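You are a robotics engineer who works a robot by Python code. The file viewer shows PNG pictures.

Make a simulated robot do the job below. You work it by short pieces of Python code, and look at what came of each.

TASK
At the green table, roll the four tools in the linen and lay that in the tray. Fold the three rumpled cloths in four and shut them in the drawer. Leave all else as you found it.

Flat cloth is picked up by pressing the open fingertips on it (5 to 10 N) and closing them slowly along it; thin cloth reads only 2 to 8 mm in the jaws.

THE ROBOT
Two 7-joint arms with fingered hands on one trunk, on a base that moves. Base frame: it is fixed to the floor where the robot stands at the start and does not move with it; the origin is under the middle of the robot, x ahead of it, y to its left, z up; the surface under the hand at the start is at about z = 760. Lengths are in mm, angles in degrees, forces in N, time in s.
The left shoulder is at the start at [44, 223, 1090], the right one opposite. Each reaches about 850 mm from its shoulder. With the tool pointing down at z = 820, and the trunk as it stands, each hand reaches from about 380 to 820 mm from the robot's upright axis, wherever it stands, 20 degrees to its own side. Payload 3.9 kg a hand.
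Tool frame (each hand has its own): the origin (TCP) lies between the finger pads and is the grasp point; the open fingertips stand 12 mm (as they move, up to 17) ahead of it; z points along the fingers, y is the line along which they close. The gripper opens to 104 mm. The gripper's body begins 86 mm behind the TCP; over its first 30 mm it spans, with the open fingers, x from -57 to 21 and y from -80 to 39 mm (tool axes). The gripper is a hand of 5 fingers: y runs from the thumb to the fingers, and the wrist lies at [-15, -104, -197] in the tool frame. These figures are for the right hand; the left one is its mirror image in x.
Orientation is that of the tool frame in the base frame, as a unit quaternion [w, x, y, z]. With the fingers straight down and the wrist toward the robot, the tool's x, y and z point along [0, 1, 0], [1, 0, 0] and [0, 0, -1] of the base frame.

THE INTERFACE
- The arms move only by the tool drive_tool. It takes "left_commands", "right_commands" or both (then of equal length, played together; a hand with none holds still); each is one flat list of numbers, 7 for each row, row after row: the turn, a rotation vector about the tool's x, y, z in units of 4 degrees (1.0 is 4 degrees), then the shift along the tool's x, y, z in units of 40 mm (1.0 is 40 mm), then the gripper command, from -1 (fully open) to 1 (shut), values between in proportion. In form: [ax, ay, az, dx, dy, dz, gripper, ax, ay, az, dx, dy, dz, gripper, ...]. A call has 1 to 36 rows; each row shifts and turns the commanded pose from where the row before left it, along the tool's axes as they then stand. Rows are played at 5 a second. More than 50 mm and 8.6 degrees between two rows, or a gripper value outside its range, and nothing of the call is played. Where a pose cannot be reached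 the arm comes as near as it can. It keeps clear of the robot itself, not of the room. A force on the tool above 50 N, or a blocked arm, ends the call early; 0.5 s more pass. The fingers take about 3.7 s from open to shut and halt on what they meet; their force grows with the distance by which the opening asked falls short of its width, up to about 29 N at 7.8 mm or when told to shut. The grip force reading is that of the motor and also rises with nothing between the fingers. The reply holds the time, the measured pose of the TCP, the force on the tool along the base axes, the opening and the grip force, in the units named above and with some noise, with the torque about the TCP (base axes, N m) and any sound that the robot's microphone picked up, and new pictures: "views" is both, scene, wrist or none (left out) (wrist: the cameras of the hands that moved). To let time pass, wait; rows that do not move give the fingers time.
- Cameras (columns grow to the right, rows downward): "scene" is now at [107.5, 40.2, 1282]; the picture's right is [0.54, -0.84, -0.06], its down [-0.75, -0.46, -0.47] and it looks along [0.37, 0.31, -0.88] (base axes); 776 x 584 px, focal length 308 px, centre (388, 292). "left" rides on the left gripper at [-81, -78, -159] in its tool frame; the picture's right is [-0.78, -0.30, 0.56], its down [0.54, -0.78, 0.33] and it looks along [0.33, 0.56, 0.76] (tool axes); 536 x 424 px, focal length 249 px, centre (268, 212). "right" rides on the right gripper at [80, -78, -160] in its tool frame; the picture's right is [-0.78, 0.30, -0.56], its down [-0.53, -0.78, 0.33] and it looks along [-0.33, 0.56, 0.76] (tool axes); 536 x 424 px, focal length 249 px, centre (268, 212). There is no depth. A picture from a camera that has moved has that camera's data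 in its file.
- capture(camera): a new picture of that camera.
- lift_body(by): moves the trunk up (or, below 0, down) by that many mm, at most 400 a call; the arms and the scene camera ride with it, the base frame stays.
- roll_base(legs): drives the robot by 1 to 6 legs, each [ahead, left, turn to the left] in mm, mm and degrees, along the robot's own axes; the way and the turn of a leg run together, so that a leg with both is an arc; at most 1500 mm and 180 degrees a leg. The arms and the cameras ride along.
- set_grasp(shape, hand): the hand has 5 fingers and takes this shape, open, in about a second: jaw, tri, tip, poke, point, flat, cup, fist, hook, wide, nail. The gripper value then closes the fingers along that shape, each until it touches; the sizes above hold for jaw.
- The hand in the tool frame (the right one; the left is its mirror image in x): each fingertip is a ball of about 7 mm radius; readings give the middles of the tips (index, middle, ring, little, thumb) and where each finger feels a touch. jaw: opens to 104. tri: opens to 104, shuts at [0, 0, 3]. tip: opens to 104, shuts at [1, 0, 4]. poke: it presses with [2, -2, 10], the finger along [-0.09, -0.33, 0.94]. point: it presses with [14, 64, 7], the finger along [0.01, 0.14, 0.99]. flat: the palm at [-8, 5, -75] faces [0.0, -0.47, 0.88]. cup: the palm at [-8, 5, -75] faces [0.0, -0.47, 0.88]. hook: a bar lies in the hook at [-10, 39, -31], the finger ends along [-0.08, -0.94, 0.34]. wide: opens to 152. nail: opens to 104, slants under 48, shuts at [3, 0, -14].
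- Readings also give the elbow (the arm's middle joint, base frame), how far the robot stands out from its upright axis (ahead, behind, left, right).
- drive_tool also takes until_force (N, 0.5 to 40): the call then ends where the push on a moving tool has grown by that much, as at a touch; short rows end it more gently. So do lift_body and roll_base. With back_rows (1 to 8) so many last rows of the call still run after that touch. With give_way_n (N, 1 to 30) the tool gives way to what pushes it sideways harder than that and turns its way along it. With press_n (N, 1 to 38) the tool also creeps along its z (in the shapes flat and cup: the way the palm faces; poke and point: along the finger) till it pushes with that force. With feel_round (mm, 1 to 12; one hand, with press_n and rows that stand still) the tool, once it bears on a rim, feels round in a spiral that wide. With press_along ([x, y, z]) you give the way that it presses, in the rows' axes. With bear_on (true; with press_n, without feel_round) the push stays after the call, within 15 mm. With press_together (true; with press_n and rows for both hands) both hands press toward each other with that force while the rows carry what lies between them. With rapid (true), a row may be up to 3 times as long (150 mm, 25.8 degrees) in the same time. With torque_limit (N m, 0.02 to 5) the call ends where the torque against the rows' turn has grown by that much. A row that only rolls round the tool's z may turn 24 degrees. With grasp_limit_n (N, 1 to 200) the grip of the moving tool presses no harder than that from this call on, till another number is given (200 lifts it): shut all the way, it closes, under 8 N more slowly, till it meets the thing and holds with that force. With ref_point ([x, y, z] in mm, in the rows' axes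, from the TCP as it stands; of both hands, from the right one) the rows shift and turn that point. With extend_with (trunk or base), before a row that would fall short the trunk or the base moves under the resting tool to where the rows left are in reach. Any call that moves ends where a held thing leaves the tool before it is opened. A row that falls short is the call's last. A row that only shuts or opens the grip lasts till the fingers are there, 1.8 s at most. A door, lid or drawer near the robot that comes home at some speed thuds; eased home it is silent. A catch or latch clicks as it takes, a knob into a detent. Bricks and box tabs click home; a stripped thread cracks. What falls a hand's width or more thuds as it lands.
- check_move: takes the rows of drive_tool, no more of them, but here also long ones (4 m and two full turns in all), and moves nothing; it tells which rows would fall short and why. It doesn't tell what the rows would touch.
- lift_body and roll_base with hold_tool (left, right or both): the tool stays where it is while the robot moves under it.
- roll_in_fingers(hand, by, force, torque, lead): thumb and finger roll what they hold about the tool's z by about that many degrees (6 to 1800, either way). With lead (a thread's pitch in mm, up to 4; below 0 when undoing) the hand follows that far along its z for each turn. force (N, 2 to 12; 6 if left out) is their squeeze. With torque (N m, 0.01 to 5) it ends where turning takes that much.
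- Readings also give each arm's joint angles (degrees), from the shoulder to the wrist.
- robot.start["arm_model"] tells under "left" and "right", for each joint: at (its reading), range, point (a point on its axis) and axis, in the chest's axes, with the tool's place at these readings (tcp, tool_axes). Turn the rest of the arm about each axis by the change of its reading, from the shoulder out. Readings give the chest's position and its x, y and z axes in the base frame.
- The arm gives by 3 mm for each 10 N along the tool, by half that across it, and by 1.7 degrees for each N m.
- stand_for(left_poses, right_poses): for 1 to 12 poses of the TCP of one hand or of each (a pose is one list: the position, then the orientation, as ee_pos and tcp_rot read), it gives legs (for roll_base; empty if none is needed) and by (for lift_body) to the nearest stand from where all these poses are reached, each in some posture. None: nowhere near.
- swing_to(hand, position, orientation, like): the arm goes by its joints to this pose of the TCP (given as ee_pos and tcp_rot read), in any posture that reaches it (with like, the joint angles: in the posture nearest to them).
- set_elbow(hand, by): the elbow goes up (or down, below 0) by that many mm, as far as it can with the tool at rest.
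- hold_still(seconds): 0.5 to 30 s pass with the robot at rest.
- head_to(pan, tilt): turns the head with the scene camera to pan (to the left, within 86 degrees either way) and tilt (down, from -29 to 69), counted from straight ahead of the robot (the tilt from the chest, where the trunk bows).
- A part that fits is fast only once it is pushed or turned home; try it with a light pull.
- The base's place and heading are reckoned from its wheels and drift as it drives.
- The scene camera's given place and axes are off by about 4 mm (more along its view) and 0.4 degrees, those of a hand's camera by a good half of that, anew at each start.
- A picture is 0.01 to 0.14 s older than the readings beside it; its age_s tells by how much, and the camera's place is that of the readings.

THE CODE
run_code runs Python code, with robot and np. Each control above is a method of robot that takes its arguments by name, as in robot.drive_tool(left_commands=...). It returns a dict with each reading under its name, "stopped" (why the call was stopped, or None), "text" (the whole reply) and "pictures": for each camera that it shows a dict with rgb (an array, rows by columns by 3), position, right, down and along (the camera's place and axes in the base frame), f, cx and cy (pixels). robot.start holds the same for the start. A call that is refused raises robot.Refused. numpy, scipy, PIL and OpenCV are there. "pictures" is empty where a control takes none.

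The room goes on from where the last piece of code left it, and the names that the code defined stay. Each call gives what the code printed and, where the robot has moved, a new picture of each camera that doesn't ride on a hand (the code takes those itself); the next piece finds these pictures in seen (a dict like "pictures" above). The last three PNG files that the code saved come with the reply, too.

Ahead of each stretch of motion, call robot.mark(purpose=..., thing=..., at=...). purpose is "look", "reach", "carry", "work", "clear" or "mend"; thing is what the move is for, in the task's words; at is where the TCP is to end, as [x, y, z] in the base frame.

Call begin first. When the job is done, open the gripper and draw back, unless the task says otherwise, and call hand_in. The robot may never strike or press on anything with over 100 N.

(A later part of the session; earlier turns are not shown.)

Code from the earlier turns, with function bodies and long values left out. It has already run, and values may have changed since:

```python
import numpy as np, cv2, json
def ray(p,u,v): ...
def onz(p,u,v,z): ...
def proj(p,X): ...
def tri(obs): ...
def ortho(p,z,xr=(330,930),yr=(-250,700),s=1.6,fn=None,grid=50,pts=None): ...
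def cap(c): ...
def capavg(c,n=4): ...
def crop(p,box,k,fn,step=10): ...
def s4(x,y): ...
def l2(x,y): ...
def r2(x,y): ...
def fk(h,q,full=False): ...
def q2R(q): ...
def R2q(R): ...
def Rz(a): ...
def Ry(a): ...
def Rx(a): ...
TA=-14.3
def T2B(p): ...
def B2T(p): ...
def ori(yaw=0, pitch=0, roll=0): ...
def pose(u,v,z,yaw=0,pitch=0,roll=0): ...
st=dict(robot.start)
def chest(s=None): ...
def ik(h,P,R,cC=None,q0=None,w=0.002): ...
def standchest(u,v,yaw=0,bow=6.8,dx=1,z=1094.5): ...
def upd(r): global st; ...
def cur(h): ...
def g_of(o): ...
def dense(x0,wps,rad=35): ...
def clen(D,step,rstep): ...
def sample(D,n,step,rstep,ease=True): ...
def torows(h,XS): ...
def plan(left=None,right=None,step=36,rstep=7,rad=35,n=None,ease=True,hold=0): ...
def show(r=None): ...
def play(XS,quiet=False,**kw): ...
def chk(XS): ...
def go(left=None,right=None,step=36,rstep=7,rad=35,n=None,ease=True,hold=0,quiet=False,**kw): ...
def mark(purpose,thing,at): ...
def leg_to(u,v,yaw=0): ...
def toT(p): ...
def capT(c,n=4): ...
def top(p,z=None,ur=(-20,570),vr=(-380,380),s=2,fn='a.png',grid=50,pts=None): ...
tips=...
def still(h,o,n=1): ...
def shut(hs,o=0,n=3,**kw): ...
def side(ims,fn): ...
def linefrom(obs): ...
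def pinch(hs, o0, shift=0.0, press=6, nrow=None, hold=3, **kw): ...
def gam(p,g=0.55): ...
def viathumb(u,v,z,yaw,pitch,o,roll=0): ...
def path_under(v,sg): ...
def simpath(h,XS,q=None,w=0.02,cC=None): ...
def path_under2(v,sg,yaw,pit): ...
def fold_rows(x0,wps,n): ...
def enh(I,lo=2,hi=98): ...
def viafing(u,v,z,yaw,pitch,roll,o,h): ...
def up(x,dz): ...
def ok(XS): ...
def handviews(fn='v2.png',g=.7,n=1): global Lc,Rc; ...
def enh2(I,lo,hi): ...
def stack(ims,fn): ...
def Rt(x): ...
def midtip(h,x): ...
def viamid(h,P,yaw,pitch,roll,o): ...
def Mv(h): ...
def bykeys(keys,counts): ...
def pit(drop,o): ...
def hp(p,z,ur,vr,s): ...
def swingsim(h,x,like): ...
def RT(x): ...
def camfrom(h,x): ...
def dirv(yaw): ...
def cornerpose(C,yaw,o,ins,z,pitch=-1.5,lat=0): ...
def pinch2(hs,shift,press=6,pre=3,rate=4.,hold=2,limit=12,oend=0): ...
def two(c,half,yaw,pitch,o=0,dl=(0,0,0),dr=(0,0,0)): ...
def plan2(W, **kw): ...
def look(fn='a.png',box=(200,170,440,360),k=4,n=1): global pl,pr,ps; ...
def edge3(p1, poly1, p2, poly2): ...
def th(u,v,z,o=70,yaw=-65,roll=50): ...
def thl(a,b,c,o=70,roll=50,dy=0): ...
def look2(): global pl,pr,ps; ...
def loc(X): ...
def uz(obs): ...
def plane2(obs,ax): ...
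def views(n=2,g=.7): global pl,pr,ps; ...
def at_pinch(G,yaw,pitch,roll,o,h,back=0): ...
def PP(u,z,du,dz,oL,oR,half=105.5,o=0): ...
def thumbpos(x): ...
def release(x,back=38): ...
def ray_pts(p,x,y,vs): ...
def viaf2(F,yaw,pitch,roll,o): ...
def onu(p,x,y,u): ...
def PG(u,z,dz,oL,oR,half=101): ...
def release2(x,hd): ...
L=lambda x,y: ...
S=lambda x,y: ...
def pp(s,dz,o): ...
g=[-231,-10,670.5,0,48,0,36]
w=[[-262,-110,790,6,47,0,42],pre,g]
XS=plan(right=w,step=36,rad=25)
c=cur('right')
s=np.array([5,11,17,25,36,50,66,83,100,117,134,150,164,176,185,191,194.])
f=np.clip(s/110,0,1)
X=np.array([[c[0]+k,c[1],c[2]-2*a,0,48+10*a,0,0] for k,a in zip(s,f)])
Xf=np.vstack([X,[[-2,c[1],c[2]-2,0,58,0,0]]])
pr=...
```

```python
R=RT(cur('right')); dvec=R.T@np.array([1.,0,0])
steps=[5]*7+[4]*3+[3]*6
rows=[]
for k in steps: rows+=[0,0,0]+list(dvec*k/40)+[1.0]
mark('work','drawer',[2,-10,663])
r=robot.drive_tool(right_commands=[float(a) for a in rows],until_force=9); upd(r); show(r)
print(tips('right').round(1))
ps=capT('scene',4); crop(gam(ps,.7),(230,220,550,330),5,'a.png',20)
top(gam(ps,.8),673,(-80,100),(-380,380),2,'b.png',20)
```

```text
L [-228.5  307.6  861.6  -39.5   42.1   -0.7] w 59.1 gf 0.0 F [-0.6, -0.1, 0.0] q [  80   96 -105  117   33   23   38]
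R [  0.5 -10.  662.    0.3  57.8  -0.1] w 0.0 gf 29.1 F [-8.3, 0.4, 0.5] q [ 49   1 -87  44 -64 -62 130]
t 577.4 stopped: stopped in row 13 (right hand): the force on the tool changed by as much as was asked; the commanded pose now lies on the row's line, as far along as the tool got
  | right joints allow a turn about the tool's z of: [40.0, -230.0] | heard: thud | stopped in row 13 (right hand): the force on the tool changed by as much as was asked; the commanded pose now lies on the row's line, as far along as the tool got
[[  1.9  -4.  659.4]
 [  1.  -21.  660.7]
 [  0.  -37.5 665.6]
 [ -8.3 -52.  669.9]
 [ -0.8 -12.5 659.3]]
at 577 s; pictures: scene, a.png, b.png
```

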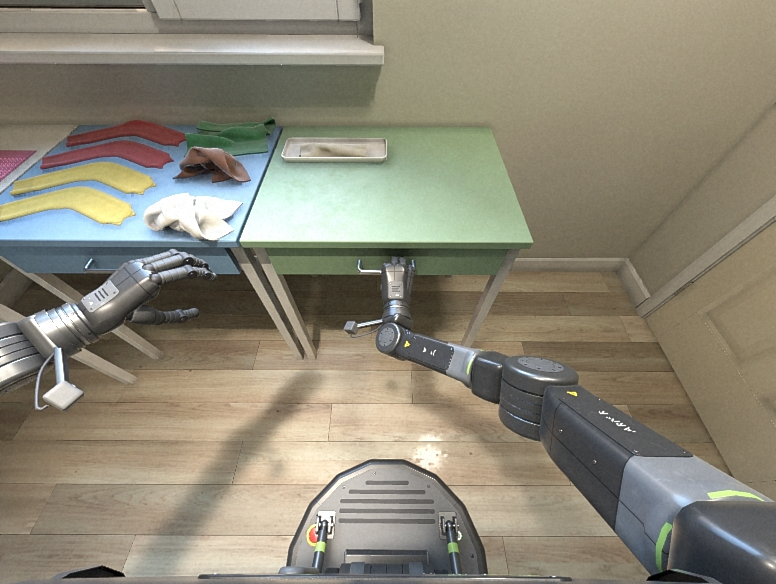

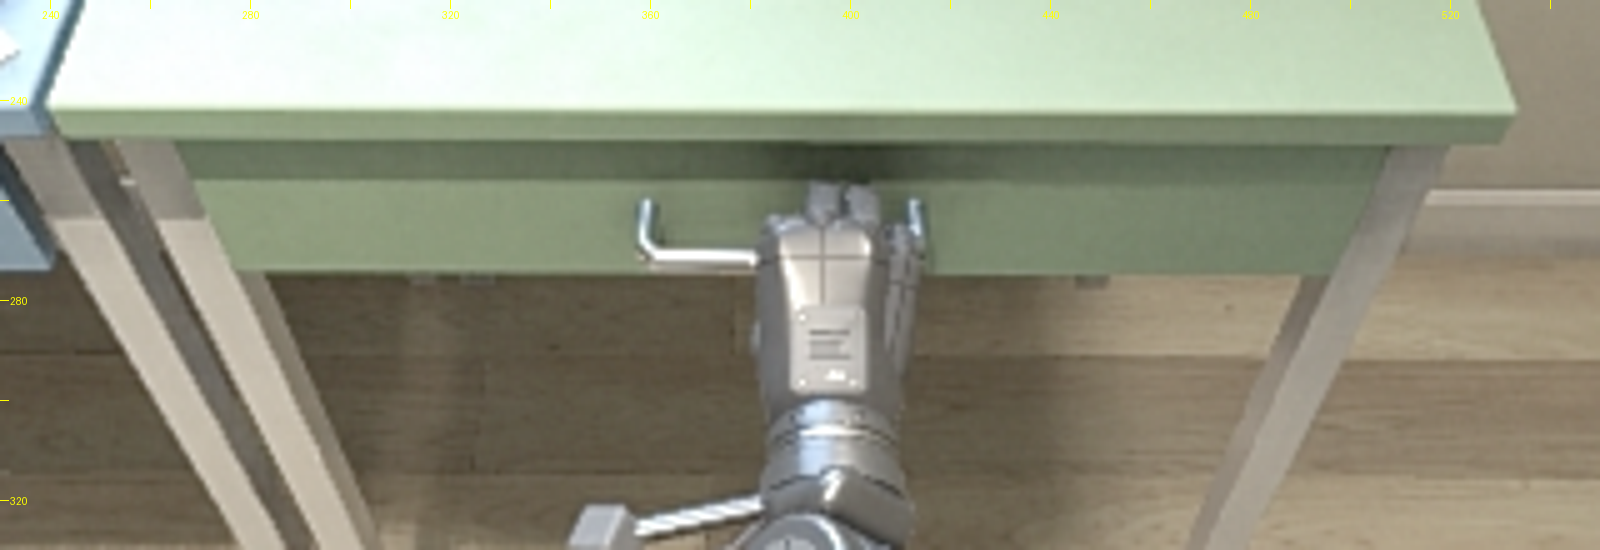

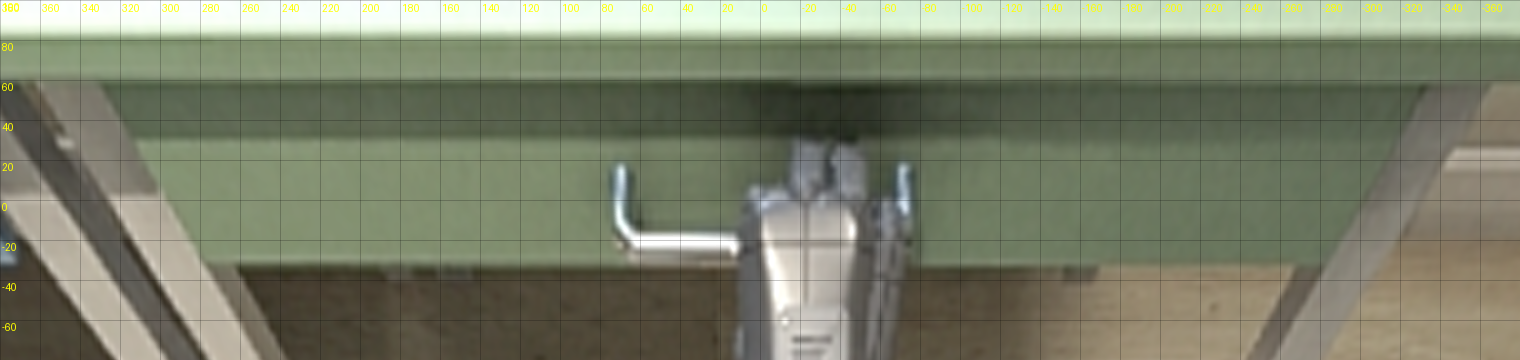

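```python
c=cur('right'); zt=np.array([np.sin(np.radians(58)),0,-np.cos(np.radians(58))])
ret=[4,7,9,11,13,14,16,20,29,44,66]; oo=[6,12,18,24,30,36,42,47,52,57,62]
pre=np.array([[*(c[:3]-zt*k),0,58,0,o] for k,o in zip(ret,oo)])
end=[-215,-215,835,8,48,0,100]
D=dense(pre[-1],[[-120,-45,740,2,55,0,76],end],35)
X=np.vstack([pre,sample(D,10,36,7,False)])
# soften the end
X=np.vstack([X[:-1],[X[-2]*.35+X[-1]*.65],[X[-2]*.08+X[-1]*.92],X[-1:]])
Lx=np.repeat(cur('left')[None],len(X),0); Lx[:,6]=np.linspace(60,100,len(X))
XS={'right':X}
print(np.linalg.norm(np.diff(X[:,:3],axis=0),axis=1).round(0))
if ok(XS):
    mark('clear','drawer',end)
    play(XS)
    ps=capT('scene',5); crop(gam(ps,.7),(230,110,550,300),5,'a.png',20)
    top(gam(ps,.8),673,(-80,100),(-380,380),2,'b.png',20)
    pr=capT('right',3); crop(gam(pr,.7),(0,0,536,424),2,'c.png',50)
```

```text
[ 3.  2.  2.  2.  1.  2.  4.  9. 15. 22. 30. 30. 30. 30. 30. 30. 30. 30. 30. 20.  8.  2.]
L [-228.6  307.6  861.7  -39.5   42.1   -0.6] w 59.1 gf 0.0 F [-0.5, -0.1, -0.3] q [  80   96 -105  117   33   24   38]
R [-212.2 -215.1  835.6    7.5   48.2    0.5] w 97.2 gf 0.1 F [0.5, 0.1, -0.8] q [ 44  69 -84 136 -47 -65 105]
t 582.6 stopped: None
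  | right joints allow a turn about the tool's z of: [120.0, -60.0]
at 583 s; pictures: scene, a.png, b.png, c.png
```

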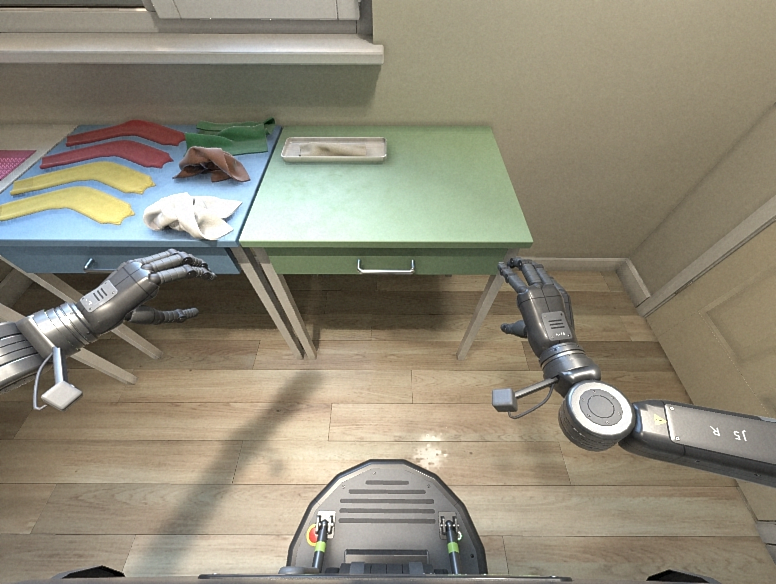

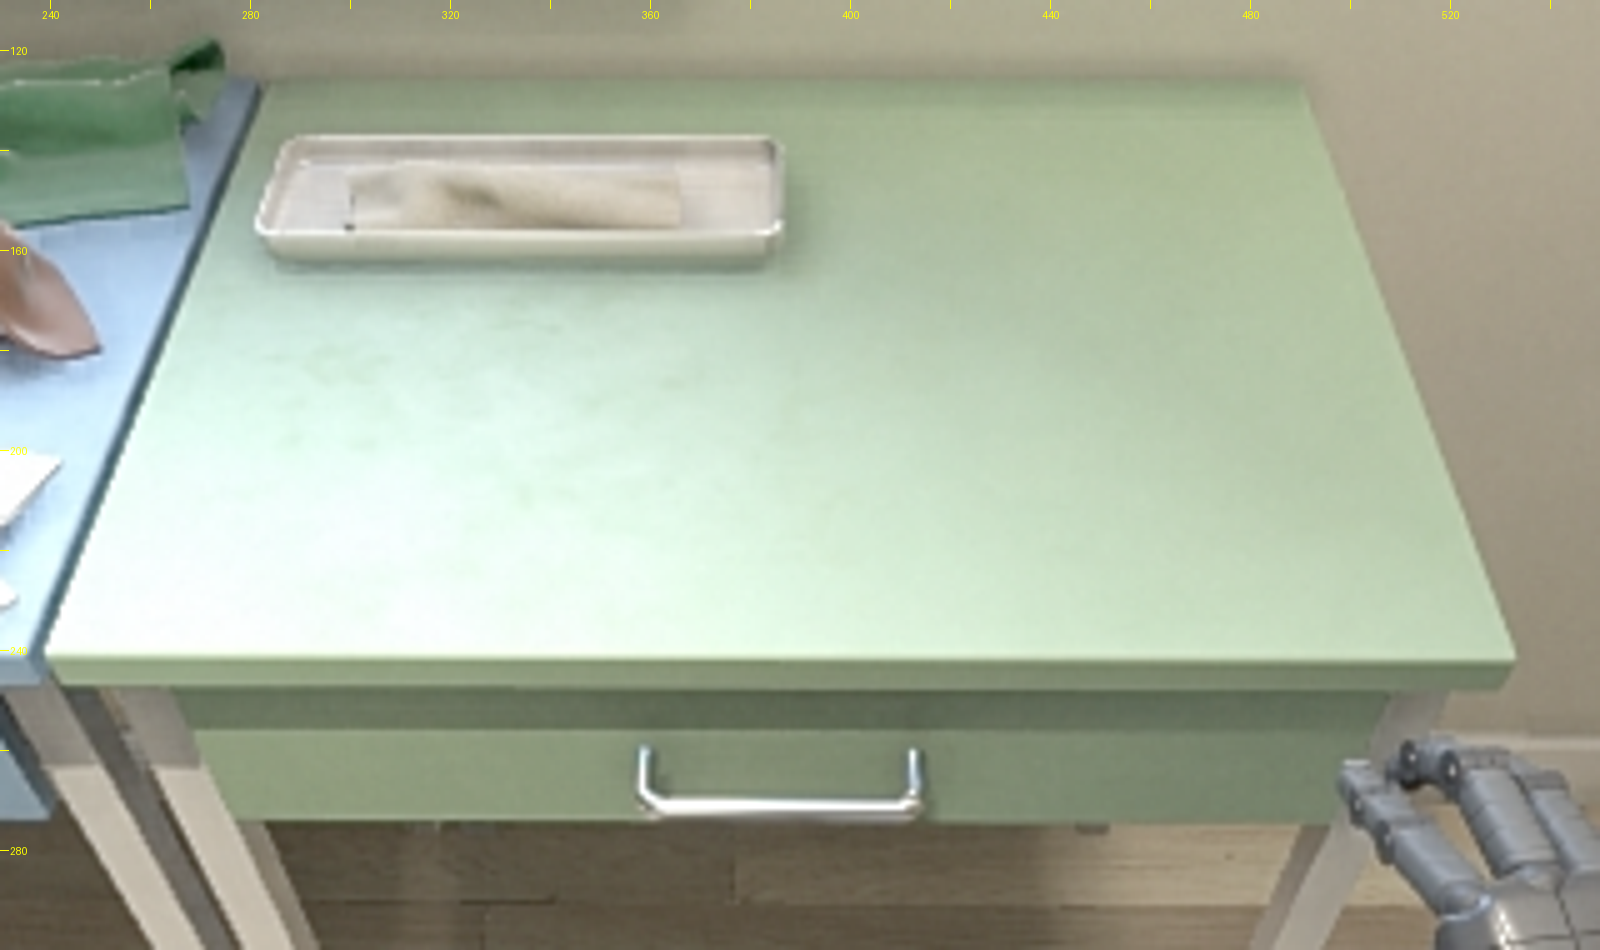

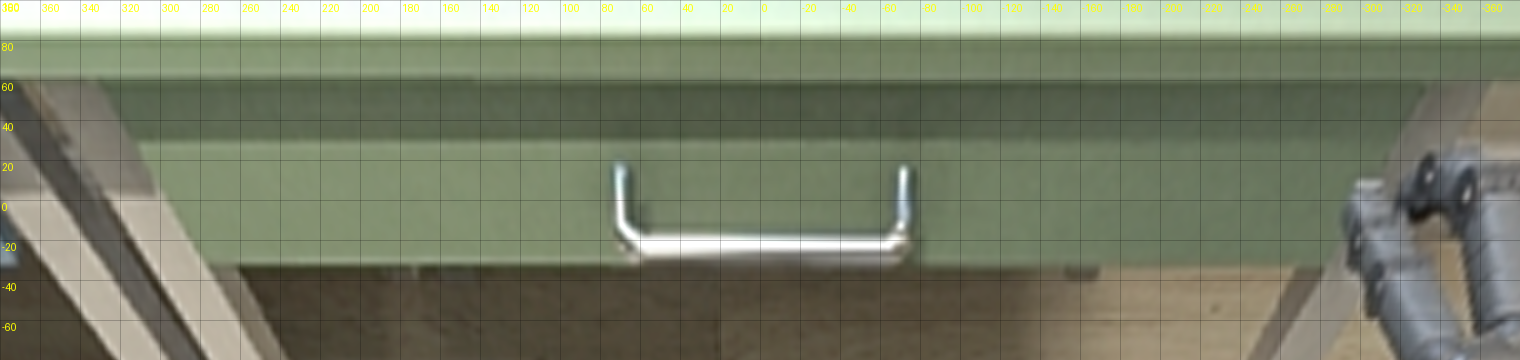

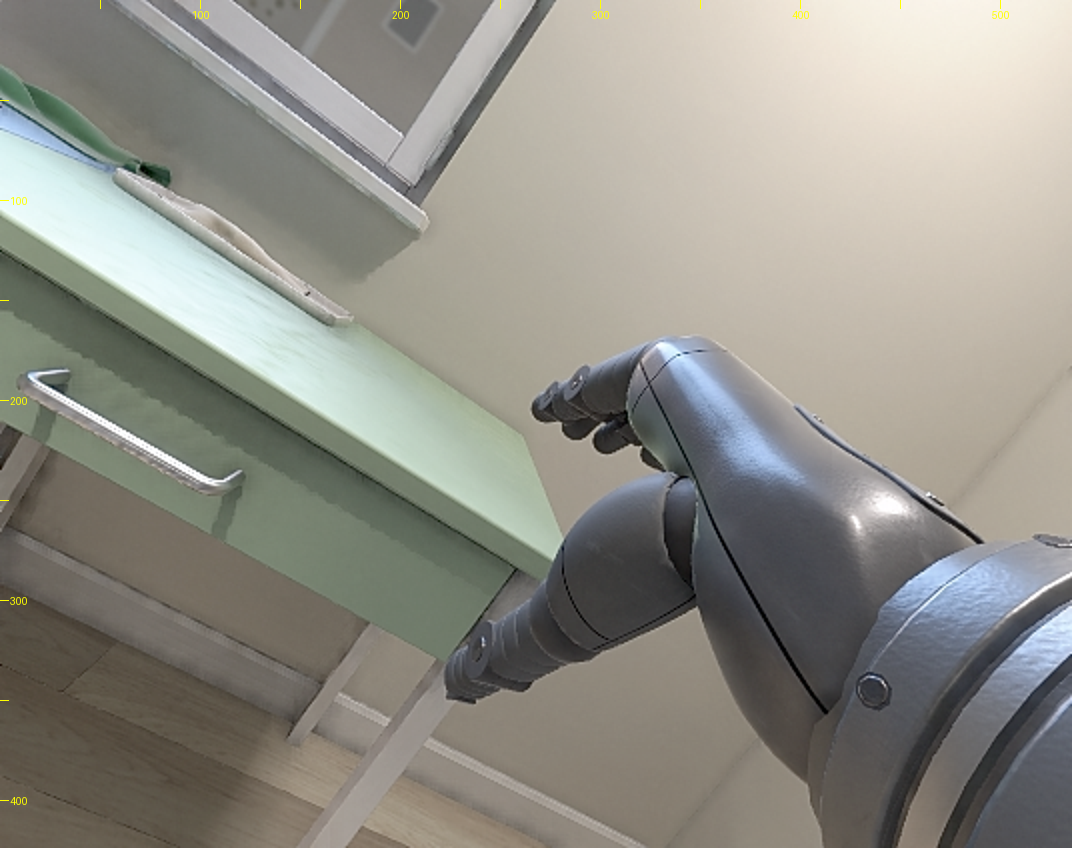

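```python
p0=dict(robot.start['pictures']['scene'])
q=dict(p0); q['position']=B2T(p0['position'])
for k in ('right','down','along'): q[k]=Rz(-TA)@np.array(p0[k],float)
top(gam(q,.9),760,(-60,600),(-380,1050),1,'a.png',100)
top(gam(ps,.9),760,(-60,600),(-380,1050),1,'b.png',100)
```

```text
at 583 s; pictures: a.png, b.png
```

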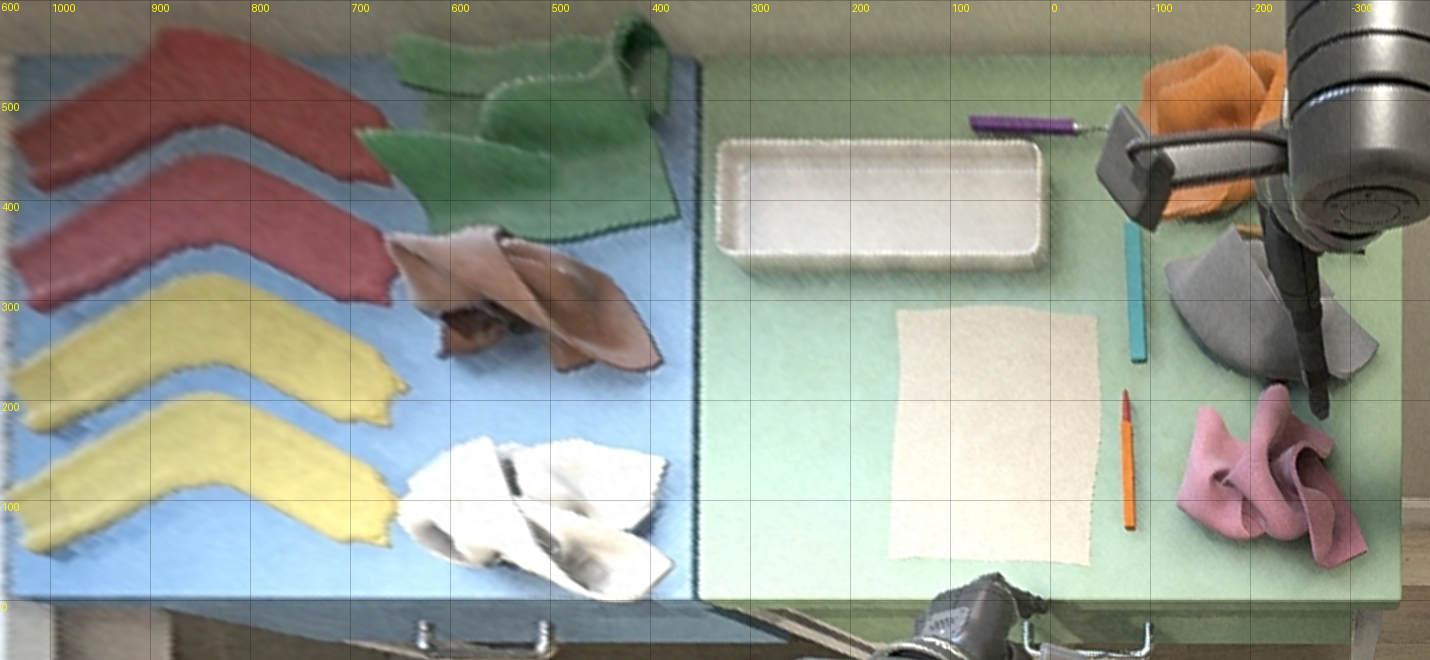

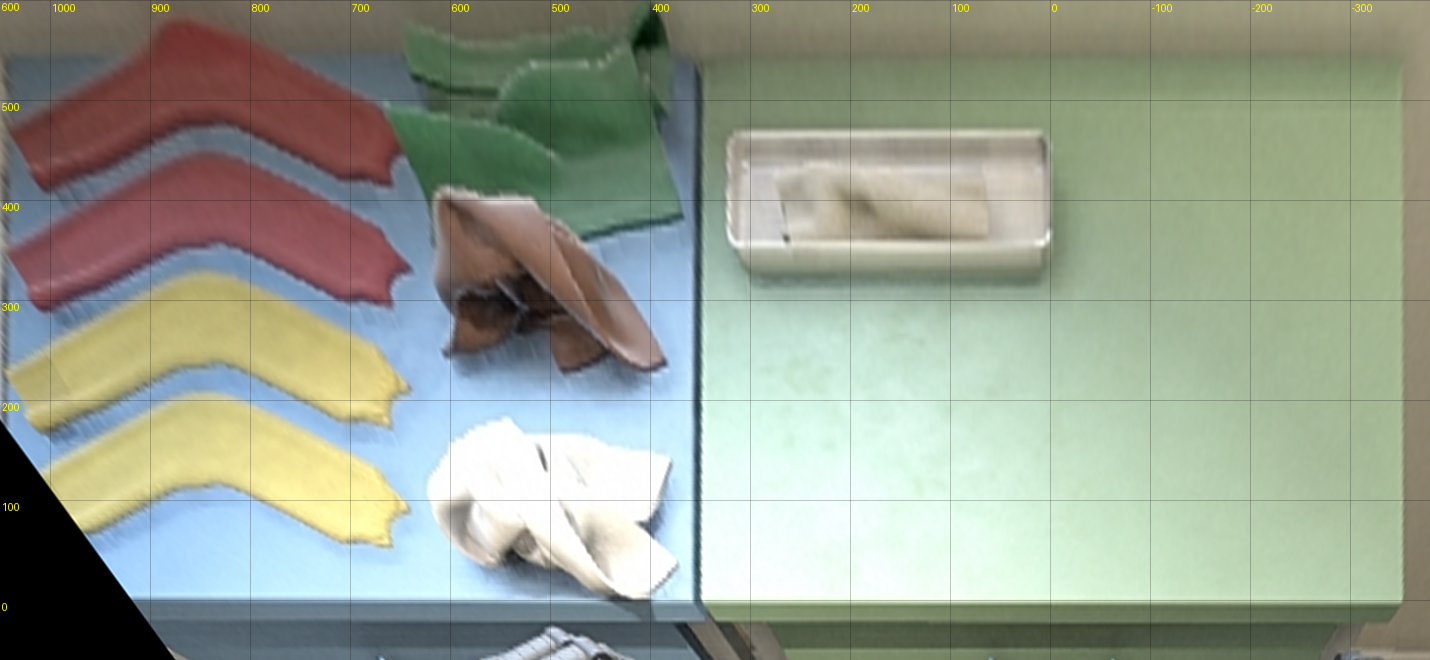

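Request:
hand_in()

```text
Handed in.
```

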